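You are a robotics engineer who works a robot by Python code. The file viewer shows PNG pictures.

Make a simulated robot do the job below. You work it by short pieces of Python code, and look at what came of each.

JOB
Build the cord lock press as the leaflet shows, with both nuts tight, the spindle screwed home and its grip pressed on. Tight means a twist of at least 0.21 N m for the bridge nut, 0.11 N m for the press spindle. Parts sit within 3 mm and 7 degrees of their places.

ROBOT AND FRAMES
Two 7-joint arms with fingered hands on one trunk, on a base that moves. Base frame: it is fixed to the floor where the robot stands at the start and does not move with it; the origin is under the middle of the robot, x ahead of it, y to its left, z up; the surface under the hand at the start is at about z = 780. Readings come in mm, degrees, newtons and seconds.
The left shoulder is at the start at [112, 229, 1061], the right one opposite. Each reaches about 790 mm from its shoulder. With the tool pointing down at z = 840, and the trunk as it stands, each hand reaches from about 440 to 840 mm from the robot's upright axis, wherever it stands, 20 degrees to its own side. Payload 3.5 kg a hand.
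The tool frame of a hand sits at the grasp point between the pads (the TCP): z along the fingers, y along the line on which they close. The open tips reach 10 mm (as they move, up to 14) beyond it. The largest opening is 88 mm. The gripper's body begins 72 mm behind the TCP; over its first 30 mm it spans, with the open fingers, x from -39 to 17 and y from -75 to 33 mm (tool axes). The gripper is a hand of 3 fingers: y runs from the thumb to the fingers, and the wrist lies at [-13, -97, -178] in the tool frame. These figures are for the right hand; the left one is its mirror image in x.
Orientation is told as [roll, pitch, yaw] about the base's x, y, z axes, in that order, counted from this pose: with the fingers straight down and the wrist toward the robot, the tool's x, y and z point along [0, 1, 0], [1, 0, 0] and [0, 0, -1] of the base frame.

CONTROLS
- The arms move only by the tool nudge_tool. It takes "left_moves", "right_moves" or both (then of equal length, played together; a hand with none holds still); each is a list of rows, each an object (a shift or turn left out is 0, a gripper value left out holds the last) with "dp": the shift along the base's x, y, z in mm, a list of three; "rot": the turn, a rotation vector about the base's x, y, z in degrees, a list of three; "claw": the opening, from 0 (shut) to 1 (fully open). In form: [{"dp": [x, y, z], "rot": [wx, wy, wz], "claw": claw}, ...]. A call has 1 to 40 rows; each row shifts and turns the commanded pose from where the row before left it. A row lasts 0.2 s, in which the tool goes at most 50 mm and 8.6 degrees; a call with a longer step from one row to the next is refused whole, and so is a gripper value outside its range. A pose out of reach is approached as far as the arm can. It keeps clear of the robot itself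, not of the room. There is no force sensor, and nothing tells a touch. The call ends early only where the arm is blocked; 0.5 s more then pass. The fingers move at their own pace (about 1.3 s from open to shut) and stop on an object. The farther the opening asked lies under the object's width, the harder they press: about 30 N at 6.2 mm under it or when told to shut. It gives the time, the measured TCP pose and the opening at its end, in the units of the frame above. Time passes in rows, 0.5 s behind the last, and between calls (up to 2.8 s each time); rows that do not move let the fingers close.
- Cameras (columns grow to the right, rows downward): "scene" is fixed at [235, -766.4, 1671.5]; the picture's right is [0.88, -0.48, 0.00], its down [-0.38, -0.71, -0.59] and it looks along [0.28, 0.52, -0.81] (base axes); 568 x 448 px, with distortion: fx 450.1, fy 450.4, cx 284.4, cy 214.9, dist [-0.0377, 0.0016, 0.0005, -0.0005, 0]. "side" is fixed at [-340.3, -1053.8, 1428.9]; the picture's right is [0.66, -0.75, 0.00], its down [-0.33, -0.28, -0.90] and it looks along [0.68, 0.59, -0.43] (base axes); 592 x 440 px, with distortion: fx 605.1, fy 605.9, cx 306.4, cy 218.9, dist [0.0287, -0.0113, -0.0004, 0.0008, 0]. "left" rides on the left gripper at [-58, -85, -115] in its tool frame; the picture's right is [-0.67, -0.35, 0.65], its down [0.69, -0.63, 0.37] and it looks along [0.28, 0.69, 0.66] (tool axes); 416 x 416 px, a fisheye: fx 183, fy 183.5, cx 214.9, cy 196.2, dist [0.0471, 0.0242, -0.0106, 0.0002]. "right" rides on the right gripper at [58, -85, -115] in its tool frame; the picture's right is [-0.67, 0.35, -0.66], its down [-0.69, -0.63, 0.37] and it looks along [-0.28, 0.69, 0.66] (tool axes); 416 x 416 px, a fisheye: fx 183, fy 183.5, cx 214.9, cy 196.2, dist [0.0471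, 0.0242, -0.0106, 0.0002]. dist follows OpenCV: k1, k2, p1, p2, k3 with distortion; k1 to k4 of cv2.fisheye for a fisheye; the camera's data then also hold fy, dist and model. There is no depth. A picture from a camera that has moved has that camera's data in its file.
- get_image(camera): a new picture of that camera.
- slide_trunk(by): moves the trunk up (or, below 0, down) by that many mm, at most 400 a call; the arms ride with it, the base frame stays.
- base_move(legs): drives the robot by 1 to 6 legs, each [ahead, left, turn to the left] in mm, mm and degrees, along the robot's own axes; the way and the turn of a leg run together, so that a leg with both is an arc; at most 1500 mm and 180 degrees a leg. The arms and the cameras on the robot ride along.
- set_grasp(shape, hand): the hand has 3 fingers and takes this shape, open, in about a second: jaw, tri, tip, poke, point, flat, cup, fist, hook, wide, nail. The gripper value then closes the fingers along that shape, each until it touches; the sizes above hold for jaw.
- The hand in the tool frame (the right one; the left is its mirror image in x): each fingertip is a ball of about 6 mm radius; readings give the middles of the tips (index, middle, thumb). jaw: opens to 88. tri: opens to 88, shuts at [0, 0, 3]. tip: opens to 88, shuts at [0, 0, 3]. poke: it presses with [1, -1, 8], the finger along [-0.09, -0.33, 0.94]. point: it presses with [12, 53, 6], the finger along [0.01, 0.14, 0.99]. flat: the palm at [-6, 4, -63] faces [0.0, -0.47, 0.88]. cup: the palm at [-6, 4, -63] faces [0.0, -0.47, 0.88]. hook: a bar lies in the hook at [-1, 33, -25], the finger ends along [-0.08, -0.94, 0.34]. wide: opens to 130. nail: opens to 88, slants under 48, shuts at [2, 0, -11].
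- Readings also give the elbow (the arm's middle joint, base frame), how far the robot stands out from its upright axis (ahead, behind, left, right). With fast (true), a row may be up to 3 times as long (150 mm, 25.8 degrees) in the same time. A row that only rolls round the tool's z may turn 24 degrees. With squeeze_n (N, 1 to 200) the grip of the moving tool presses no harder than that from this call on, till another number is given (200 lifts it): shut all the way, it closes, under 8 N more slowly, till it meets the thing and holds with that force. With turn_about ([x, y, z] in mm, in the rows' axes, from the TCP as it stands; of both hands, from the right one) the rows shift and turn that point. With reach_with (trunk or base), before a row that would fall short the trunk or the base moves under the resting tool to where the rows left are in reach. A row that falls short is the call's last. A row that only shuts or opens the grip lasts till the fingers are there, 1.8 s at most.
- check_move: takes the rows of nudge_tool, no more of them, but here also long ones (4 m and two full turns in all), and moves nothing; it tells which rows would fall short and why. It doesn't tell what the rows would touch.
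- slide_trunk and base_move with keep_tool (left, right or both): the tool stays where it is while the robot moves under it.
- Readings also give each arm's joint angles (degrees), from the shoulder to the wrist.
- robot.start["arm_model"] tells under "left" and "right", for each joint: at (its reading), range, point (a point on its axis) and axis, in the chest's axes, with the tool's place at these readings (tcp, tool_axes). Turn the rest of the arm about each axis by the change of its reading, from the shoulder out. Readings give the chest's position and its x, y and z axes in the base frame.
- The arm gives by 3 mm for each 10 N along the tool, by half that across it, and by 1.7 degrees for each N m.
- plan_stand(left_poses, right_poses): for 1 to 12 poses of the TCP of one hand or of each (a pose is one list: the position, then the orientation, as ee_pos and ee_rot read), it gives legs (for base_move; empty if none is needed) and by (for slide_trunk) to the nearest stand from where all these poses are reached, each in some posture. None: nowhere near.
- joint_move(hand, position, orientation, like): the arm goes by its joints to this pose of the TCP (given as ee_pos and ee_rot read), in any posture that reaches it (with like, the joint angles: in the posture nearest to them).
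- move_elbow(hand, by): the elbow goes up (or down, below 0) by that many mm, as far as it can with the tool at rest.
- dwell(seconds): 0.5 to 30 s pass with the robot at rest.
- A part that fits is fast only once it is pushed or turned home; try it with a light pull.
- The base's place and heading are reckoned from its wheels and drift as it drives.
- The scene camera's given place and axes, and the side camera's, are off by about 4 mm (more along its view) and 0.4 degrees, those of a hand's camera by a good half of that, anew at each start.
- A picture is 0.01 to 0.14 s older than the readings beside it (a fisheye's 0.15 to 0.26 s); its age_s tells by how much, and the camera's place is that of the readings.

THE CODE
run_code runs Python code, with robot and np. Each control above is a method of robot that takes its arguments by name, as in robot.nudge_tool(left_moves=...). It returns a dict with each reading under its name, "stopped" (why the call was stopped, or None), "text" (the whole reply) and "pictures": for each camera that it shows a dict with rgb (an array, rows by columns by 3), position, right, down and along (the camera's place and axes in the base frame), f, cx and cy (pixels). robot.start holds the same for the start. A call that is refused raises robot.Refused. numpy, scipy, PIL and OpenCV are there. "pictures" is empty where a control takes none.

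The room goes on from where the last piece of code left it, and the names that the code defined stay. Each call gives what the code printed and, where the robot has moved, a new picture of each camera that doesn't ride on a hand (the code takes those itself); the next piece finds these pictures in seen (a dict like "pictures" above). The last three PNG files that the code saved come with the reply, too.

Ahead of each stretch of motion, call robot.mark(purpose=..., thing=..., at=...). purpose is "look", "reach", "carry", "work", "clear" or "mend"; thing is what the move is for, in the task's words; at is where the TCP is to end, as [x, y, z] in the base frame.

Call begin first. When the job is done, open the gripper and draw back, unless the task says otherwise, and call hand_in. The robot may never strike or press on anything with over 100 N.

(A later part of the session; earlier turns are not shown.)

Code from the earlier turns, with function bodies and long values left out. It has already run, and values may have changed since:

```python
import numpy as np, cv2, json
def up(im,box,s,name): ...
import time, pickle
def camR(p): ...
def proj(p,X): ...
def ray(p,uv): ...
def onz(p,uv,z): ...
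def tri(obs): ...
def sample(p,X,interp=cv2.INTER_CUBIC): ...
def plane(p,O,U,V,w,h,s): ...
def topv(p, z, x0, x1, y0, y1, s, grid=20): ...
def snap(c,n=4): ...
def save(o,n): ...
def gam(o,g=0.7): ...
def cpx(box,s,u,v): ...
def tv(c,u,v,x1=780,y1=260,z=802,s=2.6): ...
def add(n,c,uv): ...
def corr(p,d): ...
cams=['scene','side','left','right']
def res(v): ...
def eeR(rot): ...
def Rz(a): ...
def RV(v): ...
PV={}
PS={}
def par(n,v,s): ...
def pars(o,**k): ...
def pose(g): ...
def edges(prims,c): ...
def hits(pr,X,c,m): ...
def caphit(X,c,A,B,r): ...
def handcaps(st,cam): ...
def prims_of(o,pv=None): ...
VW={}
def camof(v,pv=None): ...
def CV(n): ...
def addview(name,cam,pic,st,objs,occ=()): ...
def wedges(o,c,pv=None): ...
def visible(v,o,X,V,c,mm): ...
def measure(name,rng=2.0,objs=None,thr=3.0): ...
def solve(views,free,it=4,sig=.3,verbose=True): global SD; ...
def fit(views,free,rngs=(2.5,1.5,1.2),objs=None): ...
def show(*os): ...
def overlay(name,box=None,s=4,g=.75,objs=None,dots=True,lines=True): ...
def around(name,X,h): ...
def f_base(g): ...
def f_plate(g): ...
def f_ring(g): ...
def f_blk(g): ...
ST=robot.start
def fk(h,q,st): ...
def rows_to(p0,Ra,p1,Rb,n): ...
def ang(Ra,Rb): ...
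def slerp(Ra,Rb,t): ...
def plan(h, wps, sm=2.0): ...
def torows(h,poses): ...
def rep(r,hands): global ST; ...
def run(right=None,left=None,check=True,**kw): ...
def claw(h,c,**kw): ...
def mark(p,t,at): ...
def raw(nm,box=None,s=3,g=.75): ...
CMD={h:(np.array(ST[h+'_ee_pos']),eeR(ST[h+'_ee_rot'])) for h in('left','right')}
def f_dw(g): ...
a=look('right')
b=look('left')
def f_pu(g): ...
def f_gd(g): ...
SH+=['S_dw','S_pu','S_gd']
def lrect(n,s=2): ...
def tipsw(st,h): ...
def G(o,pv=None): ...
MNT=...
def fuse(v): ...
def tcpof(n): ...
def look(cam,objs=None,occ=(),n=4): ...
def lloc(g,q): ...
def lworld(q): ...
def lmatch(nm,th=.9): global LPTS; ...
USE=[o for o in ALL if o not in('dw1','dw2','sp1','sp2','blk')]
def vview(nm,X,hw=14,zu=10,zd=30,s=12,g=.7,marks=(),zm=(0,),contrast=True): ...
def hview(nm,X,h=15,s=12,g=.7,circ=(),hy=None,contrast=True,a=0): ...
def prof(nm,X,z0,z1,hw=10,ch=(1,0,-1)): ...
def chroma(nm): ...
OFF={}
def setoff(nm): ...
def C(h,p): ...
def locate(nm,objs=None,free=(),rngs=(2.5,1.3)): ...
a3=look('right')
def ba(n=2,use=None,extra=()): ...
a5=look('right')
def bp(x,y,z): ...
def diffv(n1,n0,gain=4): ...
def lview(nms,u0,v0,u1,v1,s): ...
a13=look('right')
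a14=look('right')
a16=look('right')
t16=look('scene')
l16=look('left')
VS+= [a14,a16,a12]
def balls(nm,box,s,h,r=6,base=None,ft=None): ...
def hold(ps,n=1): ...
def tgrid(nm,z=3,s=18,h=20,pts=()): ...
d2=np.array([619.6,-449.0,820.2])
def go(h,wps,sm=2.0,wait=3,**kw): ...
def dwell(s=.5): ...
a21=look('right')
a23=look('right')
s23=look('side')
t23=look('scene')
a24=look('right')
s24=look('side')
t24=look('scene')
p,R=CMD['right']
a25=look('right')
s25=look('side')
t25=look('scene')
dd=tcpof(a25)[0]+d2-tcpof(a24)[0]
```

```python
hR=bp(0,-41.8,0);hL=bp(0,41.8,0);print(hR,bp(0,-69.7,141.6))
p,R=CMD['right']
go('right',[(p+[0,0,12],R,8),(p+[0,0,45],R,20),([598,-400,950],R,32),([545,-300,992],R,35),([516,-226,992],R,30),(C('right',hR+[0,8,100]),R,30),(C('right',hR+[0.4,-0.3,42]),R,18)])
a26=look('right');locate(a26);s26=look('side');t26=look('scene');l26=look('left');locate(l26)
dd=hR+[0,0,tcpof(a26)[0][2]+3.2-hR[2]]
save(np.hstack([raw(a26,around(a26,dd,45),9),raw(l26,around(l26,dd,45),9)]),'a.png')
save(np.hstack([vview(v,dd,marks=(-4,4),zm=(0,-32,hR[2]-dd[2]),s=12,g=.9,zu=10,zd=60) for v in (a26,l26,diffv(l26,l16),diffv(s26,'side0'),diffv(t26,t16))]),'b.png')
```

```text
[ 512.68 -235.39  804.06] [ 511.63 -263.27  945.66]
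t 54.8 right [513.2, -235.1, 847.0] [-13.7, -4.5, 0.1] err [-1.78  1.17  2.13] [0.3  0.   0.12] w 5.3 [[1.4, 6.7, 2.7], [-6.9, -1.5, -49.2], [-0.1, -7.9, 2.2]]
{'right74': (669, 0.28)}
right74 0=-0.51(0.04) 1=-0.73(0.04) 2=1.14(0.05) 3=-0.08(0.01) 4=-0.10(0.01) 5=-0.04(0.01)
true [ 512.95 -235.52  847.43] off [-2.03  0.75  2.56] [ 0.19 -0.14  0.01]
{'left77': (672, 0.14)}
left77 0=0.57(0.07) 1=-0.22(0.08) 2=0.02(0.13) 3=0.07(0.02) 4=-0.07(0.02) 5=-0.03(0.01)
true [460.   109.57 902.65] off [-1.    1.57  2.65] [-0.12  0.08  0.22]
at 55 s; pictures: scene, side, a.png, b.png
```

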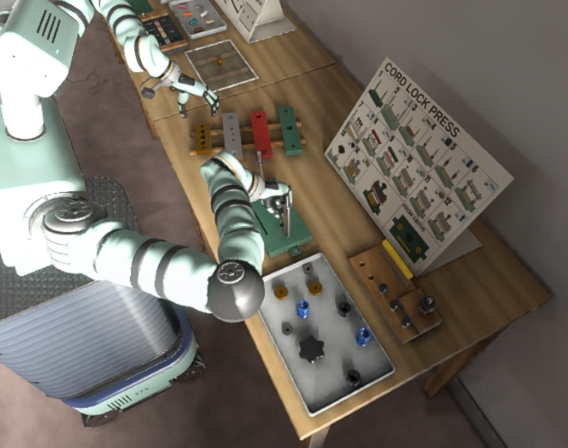

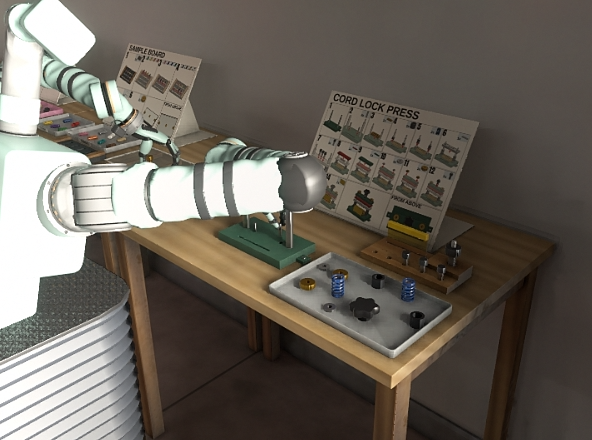

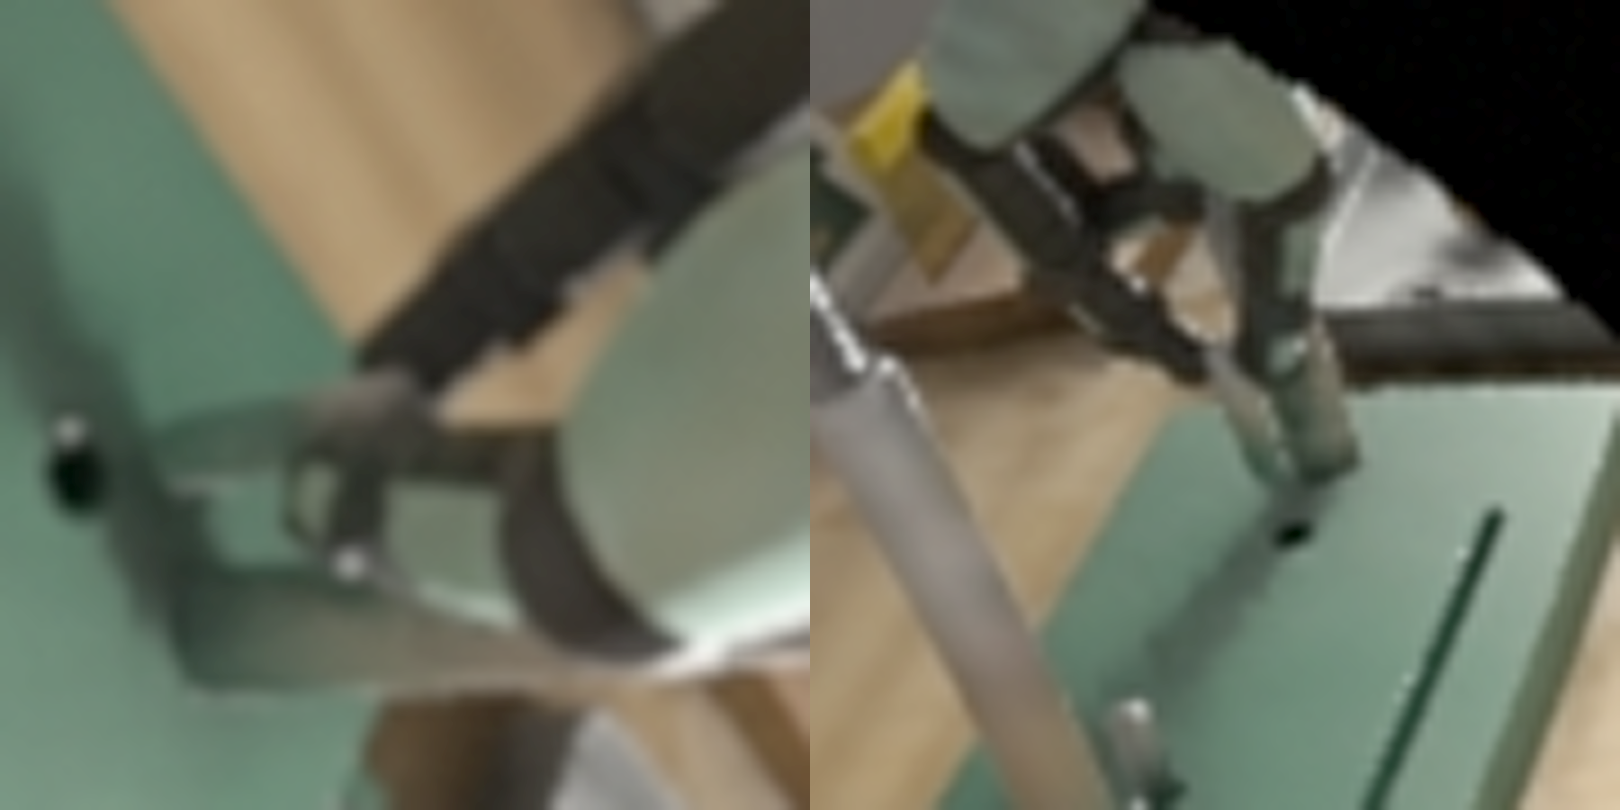

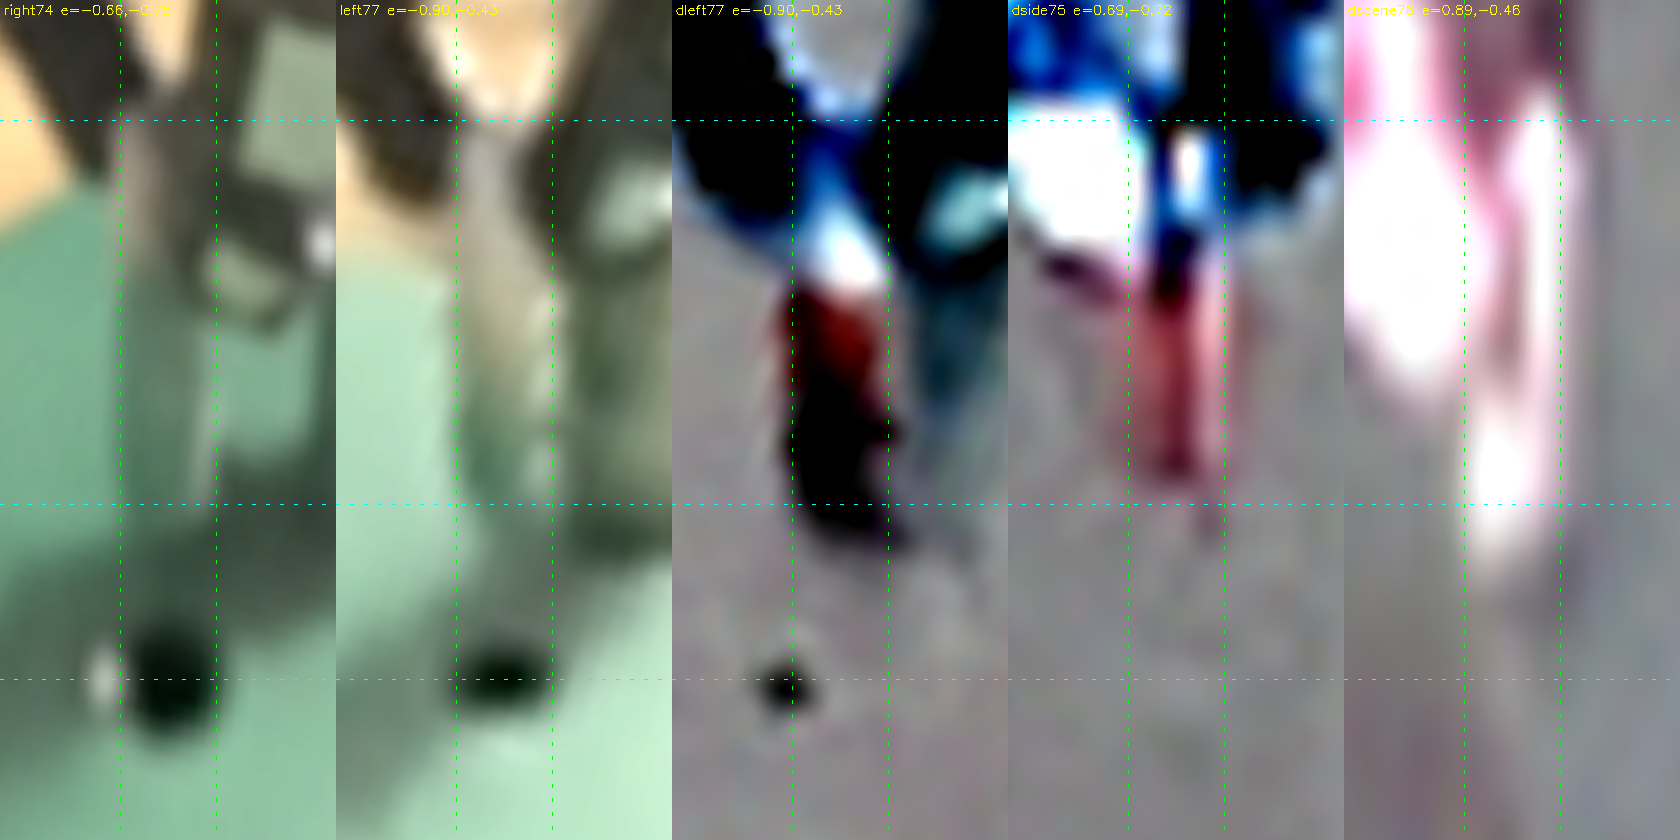

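```python
p,R=CMD['right']
go('right',[(p+[0,0,-12],R,8),(p+[0,0,-28.5],R,4)],sm=1.0)
a27=look('right');locate(a27);s27=look('side');t27=look('scene');l27=look('left');locate(l27)
dd=hR+[0,0,20.5]
save(np.hstack([vview(v,dd,marks=(-4,4),zm=(0,-20.5),s=12,g=.9,zu=14,zd=30) for v in (a27,l27,s27,t27)]+[tgrid(a27,s=12,h=22)]),'b.png')
```

```text
t 57.1 right [511.7, -236.6, 819.2] [-13.8, -4.6, 0.1] err [-3.28 -0.33  2.83] [ 0.2  -0.1   0.12] w 5.3 [[1.4, 6.7, 2.7], [-6.9, -1.5, -49.2], [-0.1, -7.9, 2.2]]
{'right78': (551, 0.27)}
right78 0=0.55(0.04) 1=-0.02(0.04) 2=0.84(0.05) 3=-0.03(0.01) 4=-0.01(0.01) 5=-0.10(0.01)
true [ 512.92 -235.77  819.71] off [-2.06  0.5   3.34] [ 0.21 -0.11  0.04]
{'left81': (691, 0.15)}
left81 0=0.81(0.07) 1=-0.05(0.08) 2=-0.10(0.14) 3=0.07(0.02) 4=-0.04(0.03) 5=-0.01(0.01)
true [460.05 109.79 902.58] off [-0.95  1.79  2.58] [-0.12  0.1   0.24]
at 57 s; pictures: scene, side, b.png
```

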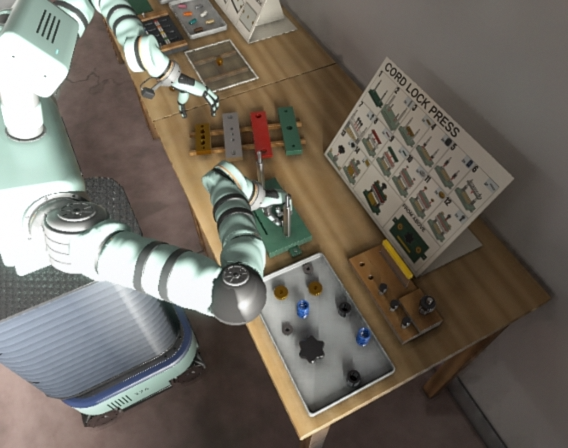

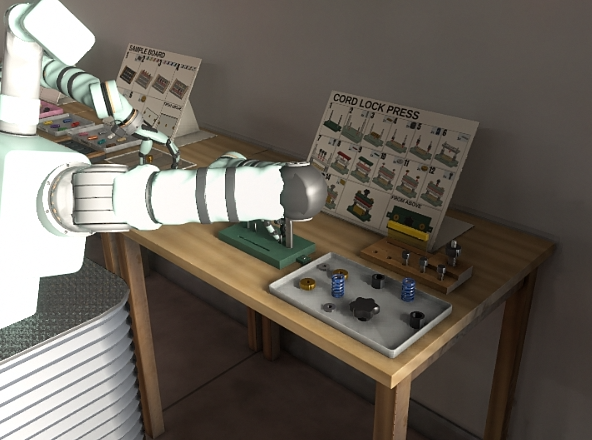

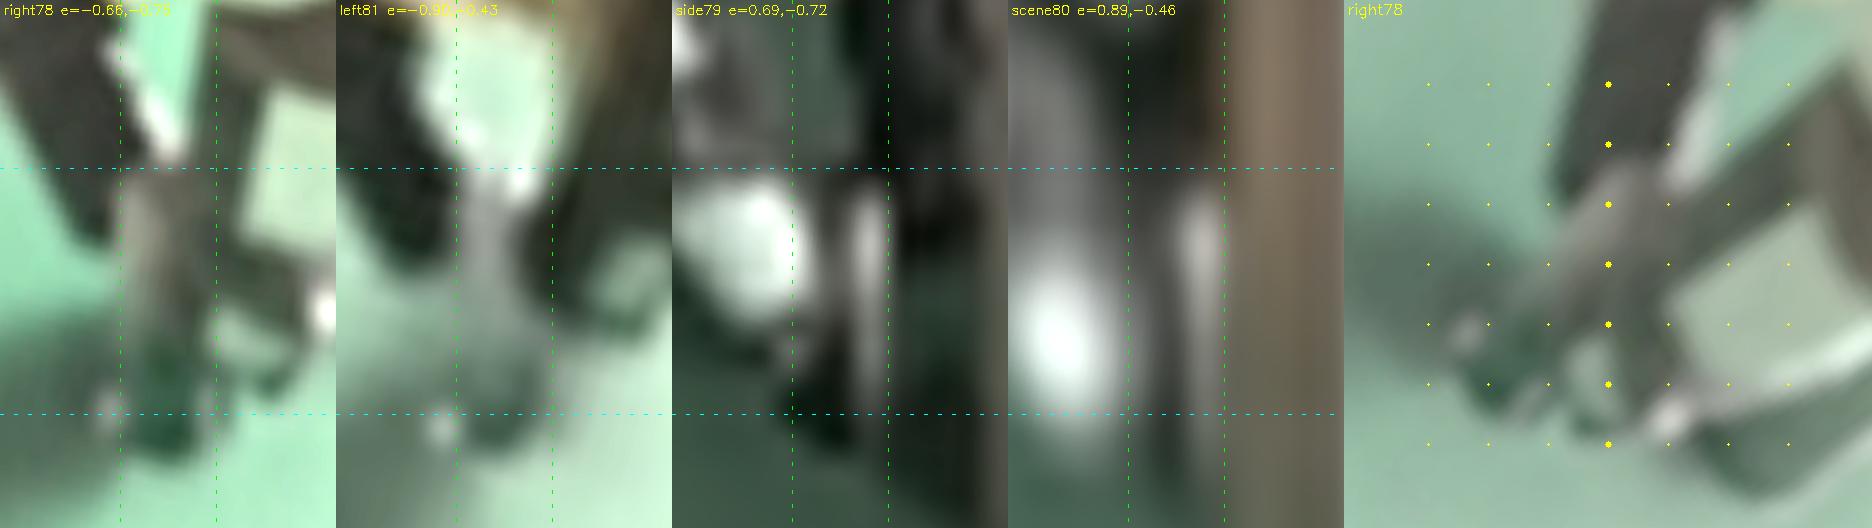

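```python
mark('work','dowel',[512.8,-235.7,817])
p,R=CMD['right']
go('right',[(p+[0,0,-4],R,2.5)],sm=1.0)
a28=look('right');locate(a28);s28=look('side');t28=look('scene');l28=look('left');locate(l28)
save(np.hstack([vview(v,dd,marks=(-4,4),zm=(0,-20.5),s=12,g=.9,zu=14,zd=30) for v in (a28,l28,s28,t28)]+[tgrid(a28,s=12,h=22)]),'b.png')
save(np.hstack([vview(v,hL+[0,0,20.5],marks=(-4,4),zm=(0,-20.5),s=12,g=.9,zu=14,zd=30) for v in (a26,a28,l28,s28,t28)]),'c.png')
```

```text
t 58.3 right [512.5, -235.4, 815.5] [-13.8, -4.6, 0.1] err [-2.48  0.87  3.13] [ 0.2  -0.1   0.12] w 4.6 [[0.7, 5.5, 1.4], [-6.9, -1.5, -49.2], [1.4, -5.1, 0.4]]
{'right82': (547, 0.29)}
right82 0=-0.36(0.04) 1=-0.48(0.04) 2=0.45(0.04) 3=-0.01(0.01) 4=-0.04(0.01) 5=-0.12(0.01)
true [ 512.56 -235.91  815.54] off [-2.42  0.36  3.17] [ 0.19 -0.14  0.02]
{'left85': (686, 0.14)}
left85 0=0.67(0.07) 1=-0.11(0.08) 2=-0.14(0.14) 3=0.07(0.02) 4=-0.06(0.03) 5=-0.02(0.02)
true [459.91 109.73 902.65] off [-1.09  1.73  2.65] [-0.13  0.08  0.24]
at 58 s; pictures: scene, side, b.png, c.png
```

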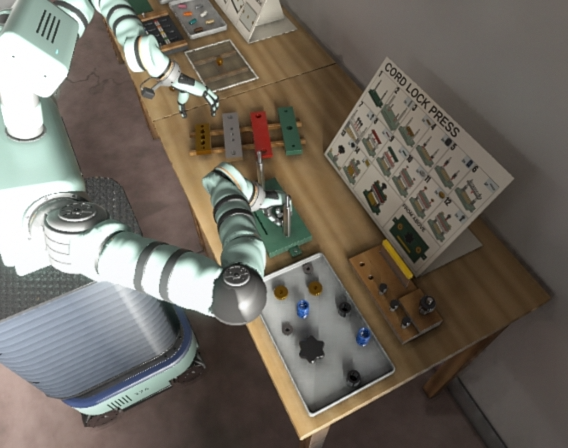

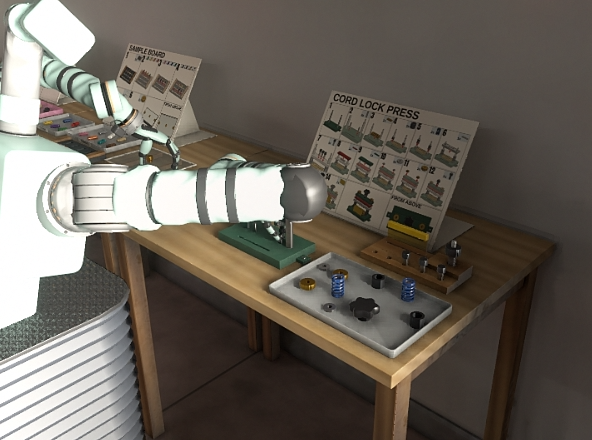

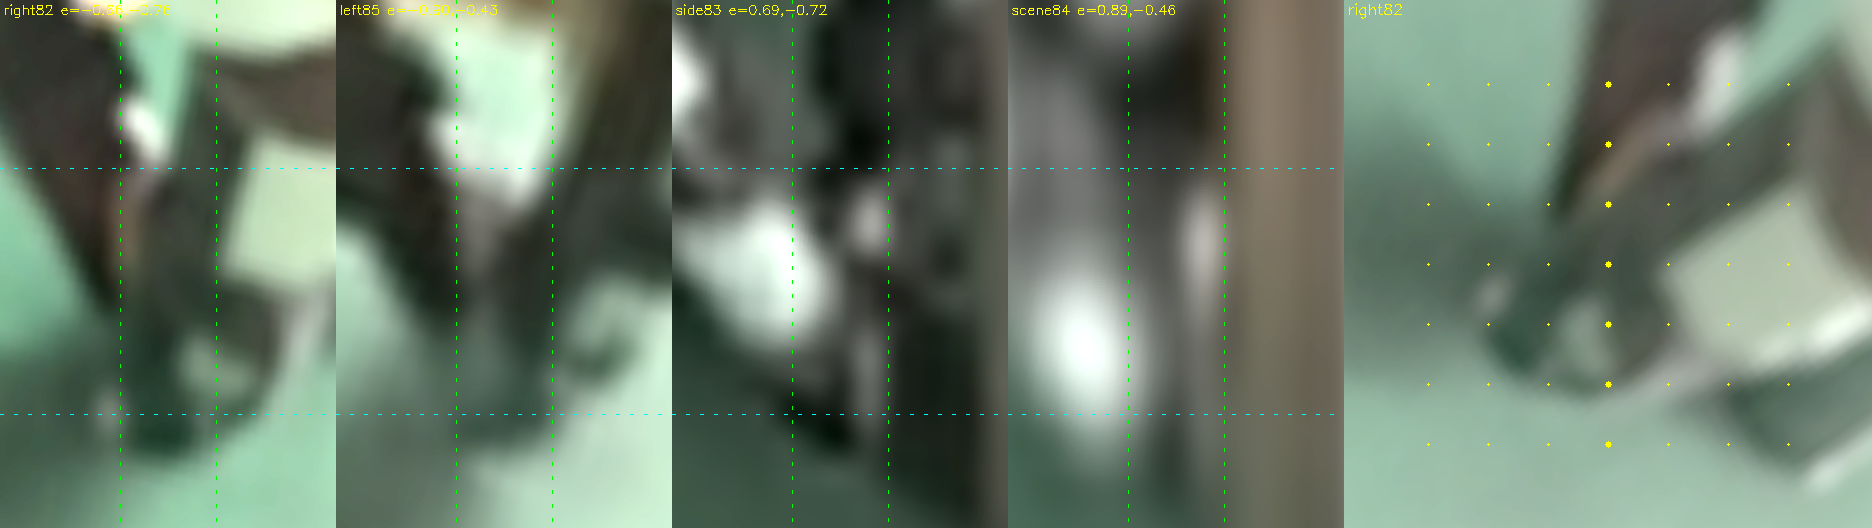

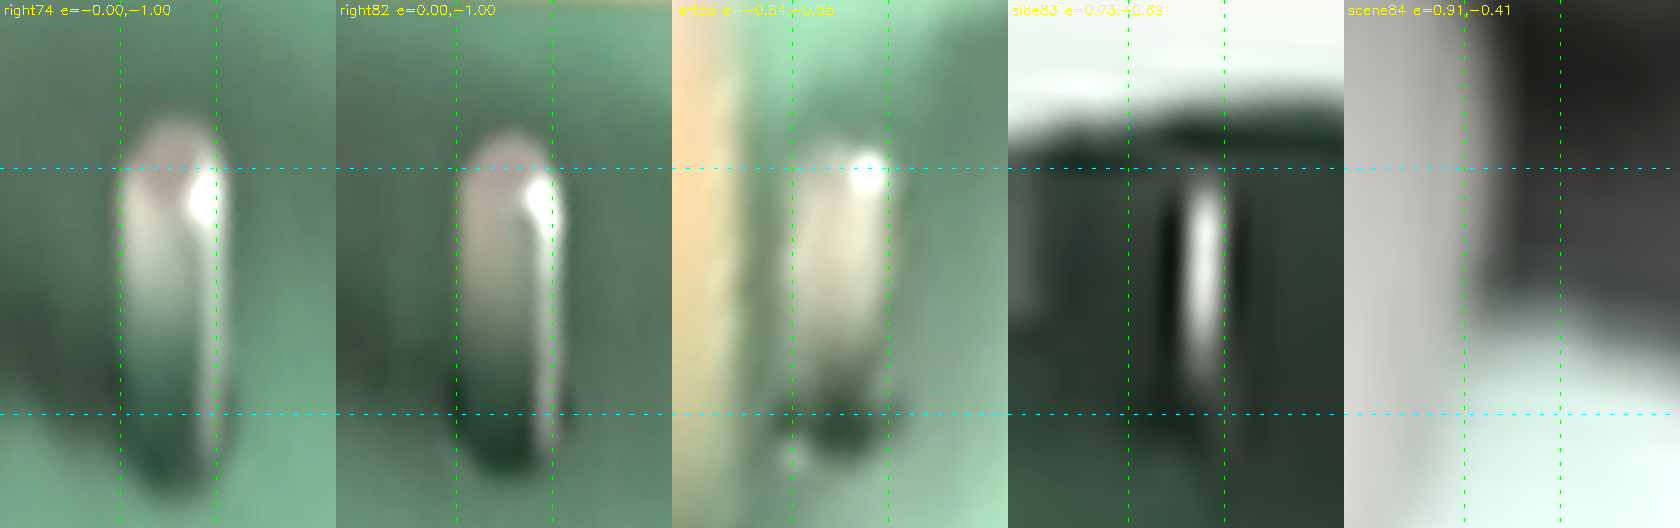

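```python
mark('clear','dowel',[505,-225,842])
p,R=CMD['right']
r=run(right=[[p,R,0.3]],check=False,squeeze_n=200)
Rp=RV([0,-6,0])@eeR([7,0,0])
top=hL+[0,-0.4,20.2];IT=np.array(r['right_fingertips'][0])*.5+np.array([0.6,19.1,2.9])*.5
t=top+[0,0,3.8]-Rp@IT;print(t)
OFF['right']=(np.array([-1.9,0.8,2.2]),np.eye(3))
mark('work','dowel',t)
go('right',[(p+[0,1,22],R,14),(C('right',t+[0,-25,12]),Rp,22),(C('right',t+[0,0,5]),Rp,16)],sm=1.5)
a29=look('right');locate(a29);s29=look('side');t29=look('scene');l29=look('left');locate(l29)
p,R=tcpof(a29);print('index',p+R@ST['right_fingertips'][0],top)
save(np.hstack([vview(v,top,marks=(-4,4),zm=(0,-20.2),s=12,g=.9,zu=24,zd=26) for v in (a29,l29,s29,t29)]),'b.png')
```

```text
t 60.0 right [513.3, -234.8, 813.6] [-13.8, -4.6, 0.1] err [-1.68  1.47  1.23] [ 0.2  -0.1   0.12] w 25.8 [[-0.3, 19.0, 3.8], [-7.9, -5.1, -40.0], [0.4, -19.6, 2.0]]
[ 496.53 -152.81  829.35]
t 62.3 right [497.3, -151.9, 834.1] [6.8, -6.1, -0.2] err [-1.13  1.71  1.95] [-0.2  -0.1  -0.22] w 26.0 [[-0.3, 19.0, 3.8], [-6.7, -4.1, -39.3], [0.4, -19.6, 2.0]]
{'right86': (703, 0.2)}
right86 0=-0.53(0.04) 1=-0.60(0.04) 2=0.81(0.05) 3=0.07(0.01) 4=-0.11(0.02) 5=-0.06(0.01)
true [ 496.26 -152.4   835.6 ] off [-2.17  1.21  3.45] [-0.1  -0.18 -0.25]
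{'left89': (652, 0.15)}
left89 0=0.70(0.07) 1=-0.11(0.08) 2=-0.10(0.14) 3=0.06(0.02) 4=-0.06(0.03) 5=-0.03(0.02)
true [460.04 109.78 902.64] off [-0.96  1.78  2.64] [-0.13  0.09  0.23]
index [ 515.56 -152.32  833.86] [ 515.82 -152.25  824.26]
at 62 s; pictures: scene, side, b.png
```

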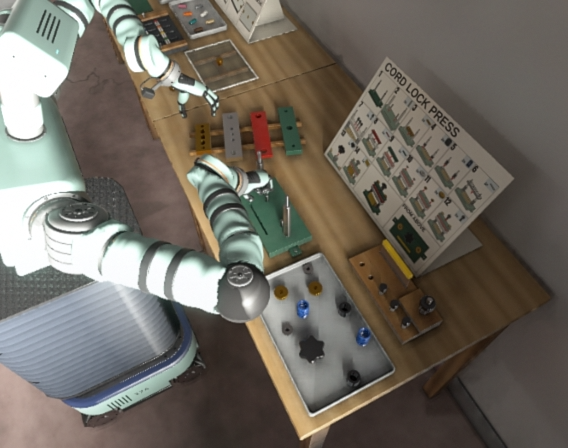

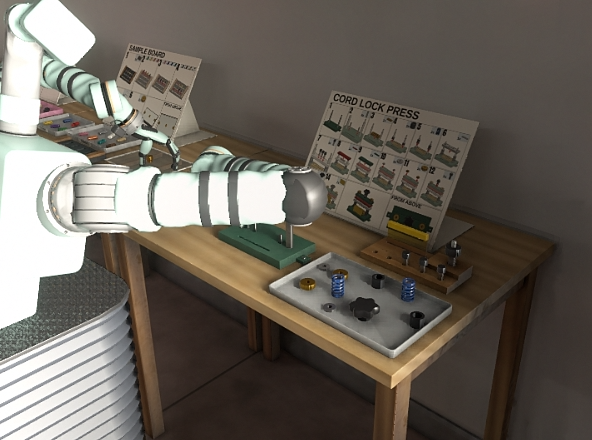

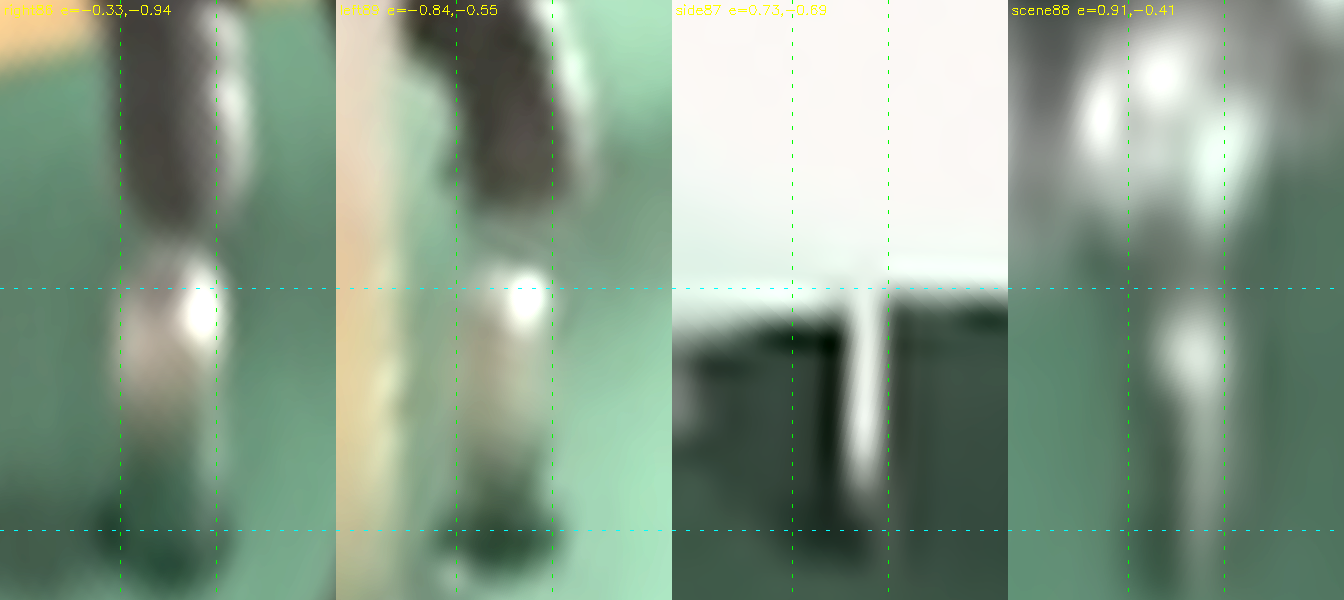

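```python
p,R=CMD['right']
go('right',[(p+[1,0.3,-5],R,5),(p+[1,0.3,-18],R,4)],sm=1.0,wait=2)
a30=look('right');locate(a30);s30=look('side');t30=look('scene');l30=look('left');locate(l30)
p,R=tcpof(a30);print('index',p+R@ST['right_fingertips'][0],top)
save(np.hstack([vview(v,top,marks=(-4,4),zm=(0,-20.2),s=12,g=.9,zu=24,zd=26) for v in (a30,l30,s30,t30)]),'b.png')
```

```text
t 64.2 right [498.7, -152.3, 827.1] [6.8, -7.7, -0.2] err [-0.73  1.01 12.95] [-0.2  -1.7  -0.22] w 30.1 [[0.1, 18.7, 2.5], [-6.7, -4.1, -39.3], [0.4, -19.6, 2.0]]
{'right90': (684, 0.2)}
right90 0=-0.84(0.04) 1=-0.24(0.04) 2=1.07(0.05) 3=0.07(0.01) 4=-0.02(0.02) 5=-0.03(0.01)
true [ 498.62 -152.34  827.32] off [-0.81  0.98 13.16] [-0.07 -1.62 -0.24]
{'left93': (669, 0.15)}
left93 0=0.23(0.07) 1=0.04(0.08) 2=0.49(0.14) 3=0.10(0.02) 4=-0.05(0.03) 5=-0.03(0.02)
true [458.9  110.37 902.49] off [-2.1   2.37  2.49] [-0.19  0.06  0.24]
index [ 517.49 -152.01  827.35] [ 515.82 -152.25  824.26]
at 64 s; pictures: scene, side, b.png
```

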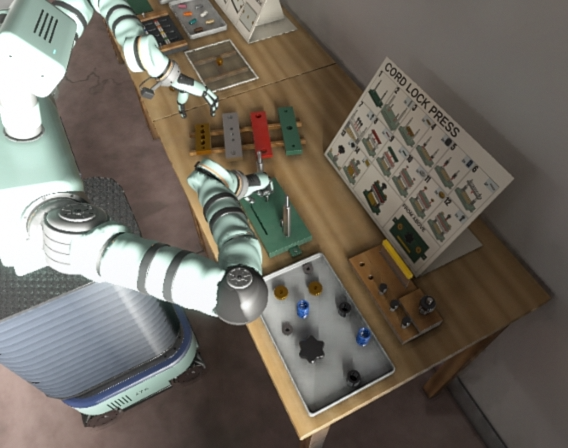

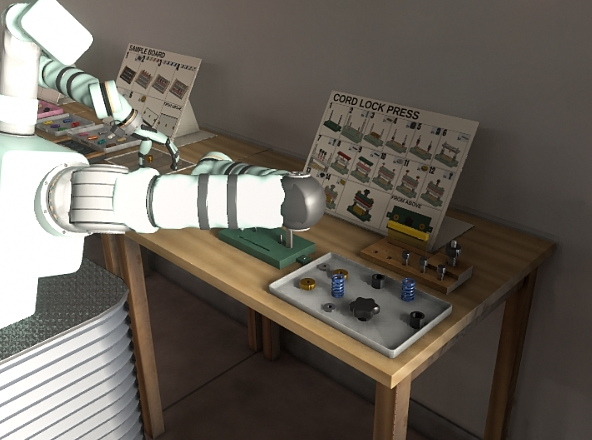

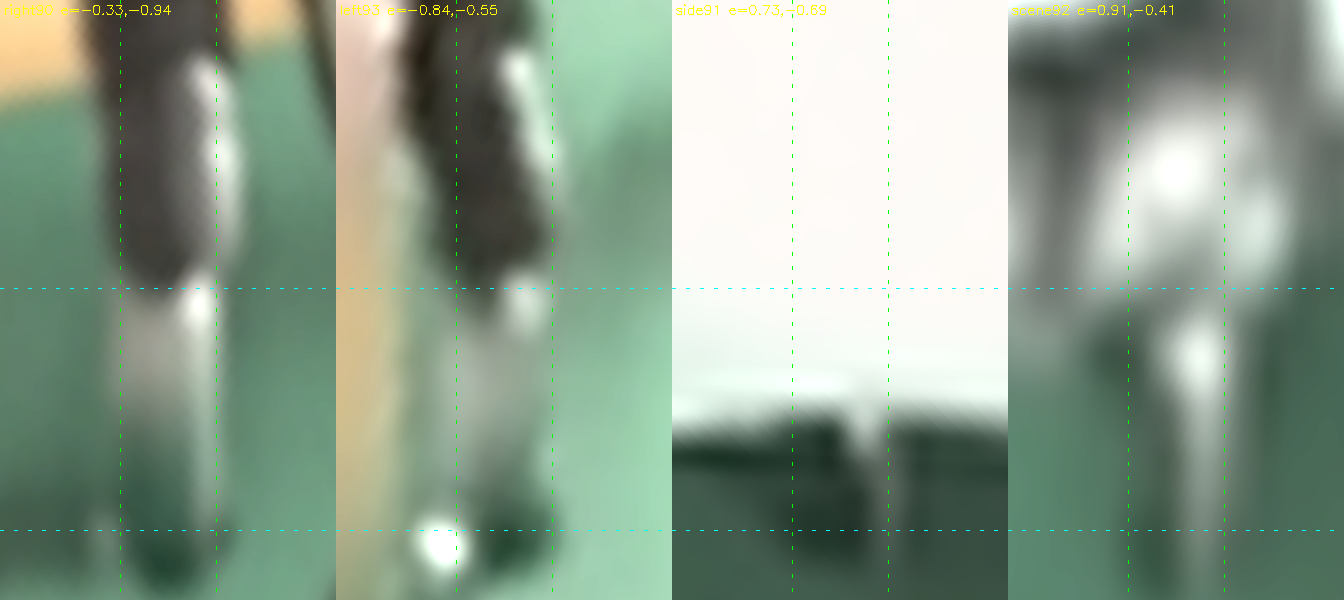

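```python
for v in VS:
    if VW[v]['cam'] in MNT and v not in('left0','right0'):
        for i in range(3): PS['%s.%d'%(v,i)]=1.5
VS=[v for v in VS if v not in (a13,a14)]+[a21,a23,a25,a26,a28,a29,l26,l29]
t=time.time();ba(2);print(time.time()-t)
show(*cams,*USE,*SH)
for v in VS:
    if VW[v]['cam'] in MNT: print(v,np.array([PV['%s.%d'%(v,i)] for i in range(6)]))
t,R=pose(G('die'))
save(np.vstack([hview(v,t,h=30,hy=65,s=8,a=PV['die.a'],circ=[(0,42,4),(0,-42,4),(0,0,6),(0,22,6),(0,-22,6)]) for v in (l29,b,'left0')]),'a.png')
save(overlay(l29,around(l29,t,70),9),'b.png')
```

```text
{'scene0': (1415, 0.2), 'side0': (1342, 0.15), 'left0': (1117, 0.2), 'right0': (1052, 0.27), 'right1': (750, 0.24), 'left2': (1022, 0.17), 'right5': (322, 0.18), 'left6': (724, 0.13), 'right8': (243, 0.16), 'right16': (728, 0.19), 'right47': (285, 0.19), 'right61': (171, 0.21), 'right65': (176, 0.19), 'right71': (190, 0.19), 'right74': (682, 0.26), 'right82': (550, 0.26), 'right86': (707, 0.19), 'left77': (676, 0.12), 'left89': (656, 0.14)}
{'scene0': (1413, 0.2), 'side0': (1336, 0.16), 'left0': (1108, 0.2), 'right0': (1052, 0.27), 'right1': (749, 0.25), 'left2': (1018, 0.17), 'right5': (321, 0.19), 'left6': (711, 0.13), 'right8': (235, 0.15), 'right16': (724, 0.19), 'right47': (284, 0.2), 'right61': (172, 0.2), 'right65': (177, 0.19), 'right71': (190, 0.19), 'right74': (678, 0.25), 'right82': (528, 0.24), 'right86': (714, 0.19), 'left77': (669, 0.12), 'left89': (645, 0.13)}
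49.90538930892944
scene 0=2.60(0.99) 1=1.73(0.97) 2=-7.84(1.10) 3=-0.08(0.04) 4=-0.17(0.04) 5=0.28(0.05)
side 0=-0.38(1.27) 1=1.54(0.93) 2=5.76(1.39) 3=0.02(0.03) 4=0.05(0.05) 5=0.06(0.03)
left 0=-0.61(0.79) 1=0.02(0.80) 2=1.03(0.86) 3=-0.13(0.06) 4=-0.27(0.05) 5=0.10(0.05)
right 0=3.16(0.72) 1=0.45(0.73) 2=-5.74(0.74) 3=0.08(0.05) 4=0.30(0.04) 5=0.33(0.04)
base x=514.50(0.77) y=-192.94(0.67) z=804.97(0.72) a=-2.26(0.05)
die x=460.05(0.87) y=122.19(0.79) z=812.72(0.75) a=-20.49(0.08)
grey x=534.93(0.85) y=93.92(0.77) z=811.27(0.73) a=-20.71(0.06)
red x=609.78(0.84) y=66.39(0.77) z=805.19(0.73) a=-20.65(0.07)
bridge x=684.37(0.84) y=38.37(0.77) z=813.23(0.73) a=-20.56(0.07)
nut1 x=430.02(0.78) y=-385.41(0.67) z=803.03(0.72)
nut2 x=499.69(0.77) y=-412.52(0.67) z=802.87(0.72)
sl1 x=528.83(0.78) y=-483.72(0.68) z=808.30(0.72)
sl2 x=466.58(0.82) y=-611.04(0.71) z=807.70(0.73)
w1 x=403.22(0.80) y=-462.81(0.69) z=792.54(0.74)
w2 x=512.14(0.77) y=-360.52(0.66) z=793.16(0.72)
pu1 x=618.41(0.79) y=-488.83(0.70) z=828.81(0.75)
pu2 x=616.45(0.80) y=-530.53(0.71) z=828.80(0.74)
pu3 x=614.66(0.80) y=-571.96(0.72) z=829.17(0.72)
guard x=673.93(0.79) y=-455.34(0.70) z=852.74(0.72) a=-2.19(0.14)
S_base sp=139.00(0.15) w0=59.94(0.07) w1=49.82(0.08) L=199.18(0.19) H=20.00(2.00) r=7.91(0.02) hs=108.00(0.01) rs=3.23(0.03) ht=142.09(0.15) dp=83.04(0.18) rh=4.36(0.06)
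S_die W=39.89(0.10) L=103.45(0.25) H=15.44(0.21) sp=85.31(0.35) r=3.88(0.11) rc=6.35(0.06) pp=21.92(0.13)
S_grey W=44.51(0.08) L=175.57(0.28) H=14.07(0.11) sp=139.67(0.26) r=8.13(0.06) rc=4.61(0.07) pp=22.22(0.13)
S_red W=43.67(0.09) L=174.88(0.28) H=7.69(0.10) sp=140.46(0.31) r=7.95(0.08)
S_bridge W=43.49(0.10) L=174.46(0.29) H=15.49(0.08) sp=140.73(0.48) r=3.88(0.16) rc=7.38(0.15)
S_nut r=14.98(0.03) H=9.19(0.09) ri=3.98(0.04)
S_sl r=12.75(0.03) H=19.80(0.08) ri=7.86(0.03)
S_sp r=12.00(2.00) H=40.00(3.00) ri=8.00(1.00) ns=8.00
S_w r=12.00(0.04) H=0.70(0.20) ri=3.89(0.05) ns=0.00
S_blk W=92.00(6.00) L=211.00(5.00) H=15.00(3.00)
S_dw r=3.00(0.30) H=19.00
S_pu r=7.26(0.06) H=11.96(0.14) rs=4.24(0.06) Ls=27.00
S_gd W=10.71(0.14) L=99.45(0.30) H=12.13(0.10)
left0 [-0.99  0.26  0.31 -0.09  0.1  -0.01]
right0 [-0.12 -0.35 -0.69 -0.04  0.1   0.04]
right1 [ 0.27 -0.12 -1.3  -0.01 -0.03  0.07]
left2 [ 0.2  -0.03 -1.16 -0.02 -0.04  0.09]
right5 [-0.67  1.4  -0.94  0.01  0.04  0.11]
left6 [ 0.16 -0.9   0.6   0.01 -0.03 -0.03]
right8 [ 0.28  1.59  0.47  0.05 -0.04  0.08]
right16 [ 0.74  2.09 -0.31  0.01  0.05 -0.01]
right47 [-0.26  0.21  0.69 -0.03 -0.03 -0.03]
right61 [-0.16 -0.13  0.24  0.   -0.   -0.04]
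right65 [ 0.09  1.11 -0.44  0.02  0.02 -0.03]
right71 [-0.2  -0.31  0.71  0.   -0.    0.01]
right74 [-0.11 -0.61  0.78 -0.07 -0.08 -0.03]
right82 [ 0.09 -0.33 -0.03  0.01 -0.04 -0.11]
right86 [-0.02  0.22  0.3   0.08 -0.12 -0.05]
left77 [ 0.37 -0.26 -0.06  0.05 -0.05 -0.02]
left89 [ 0.5  -0.17 -0.19  0.04 -0.03 -0.02]
at 64 s; pictures: a.png, b.png
```

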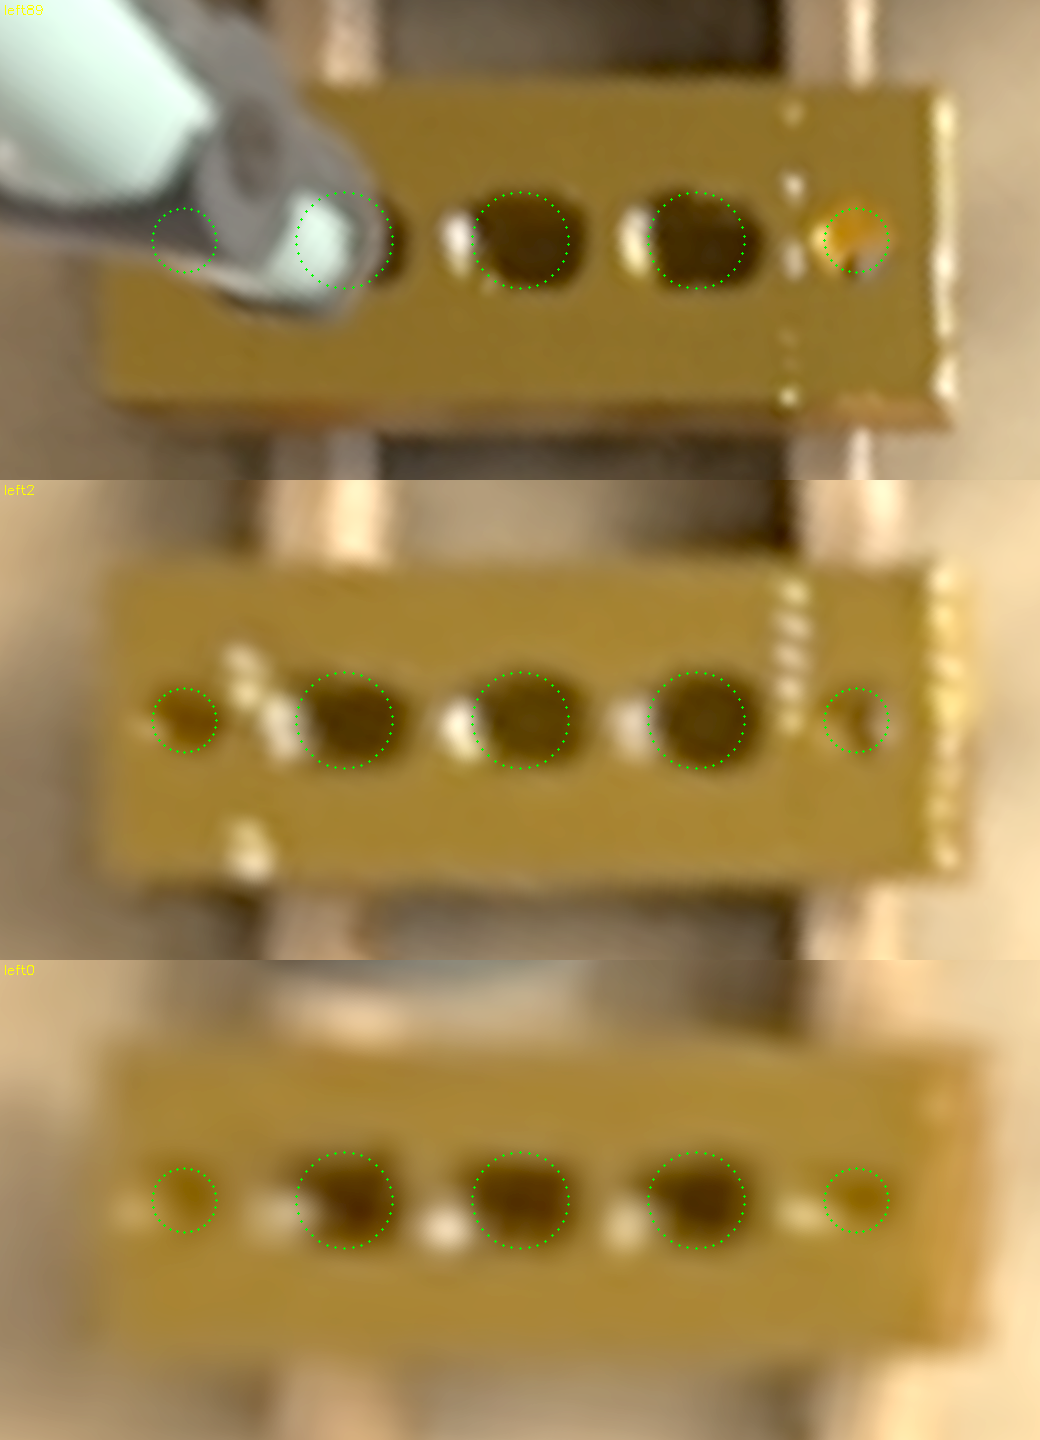

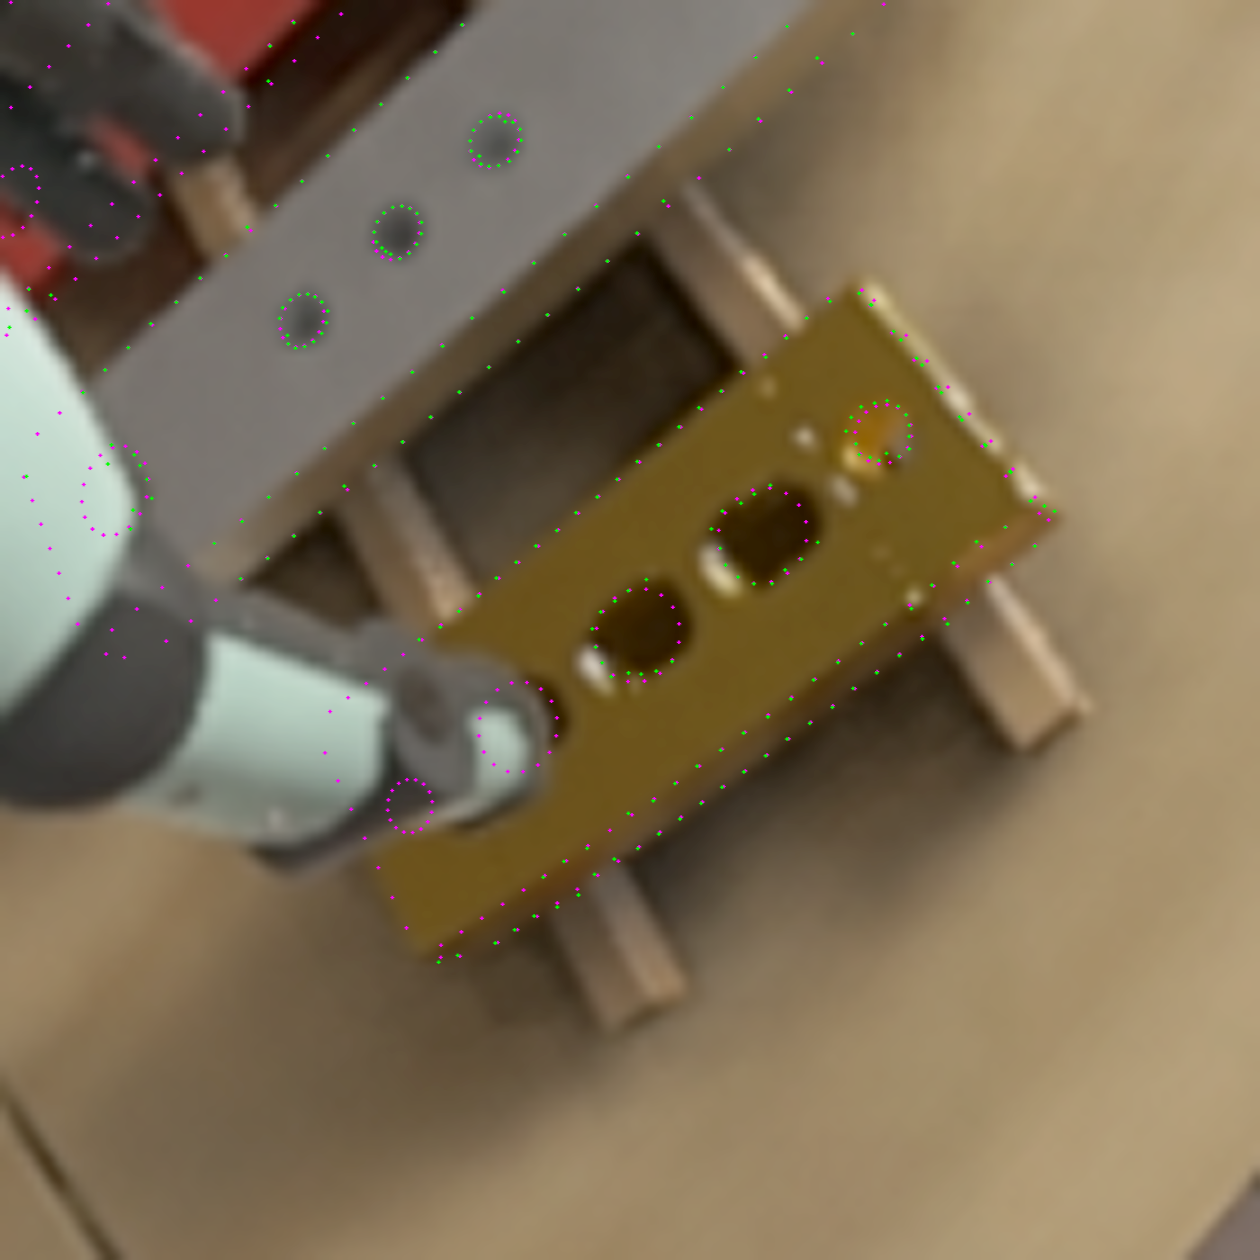

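```python
def f_tray(g):
    a,b=g['W']/2,g['L']/2;pr=[]
    for s in(1,-1):
        pr+=[('line',[s*a,-b+15,0],[s*a,b-15,0],dict(n=30)),('line',[-a+15,s*b,0],[a-15,s*b,0],dict(n=20))]
    return pr
vv=[a,a5,a16,'scene0']
save(np.vstack([np.hstack([gam(topv(CV(v),801,350,570,-650,-320,2.9,20)) for v in vv[:2]]),np.hstack([gam(topv(CV(v),801,350,570,-650,-320,2.9,20)) for v in ('side0','scene0')])]),'a.png')
sl=pose(G('sl1'))[0]
save(np.hstack([hview(v,[sl[0],sl[1],801],h=32,s=9,circ=(12.5,)) for v in (a5,a16,a3)]),'b.png')
```

```text
at 64 s; pictures: a.png, b.png
```

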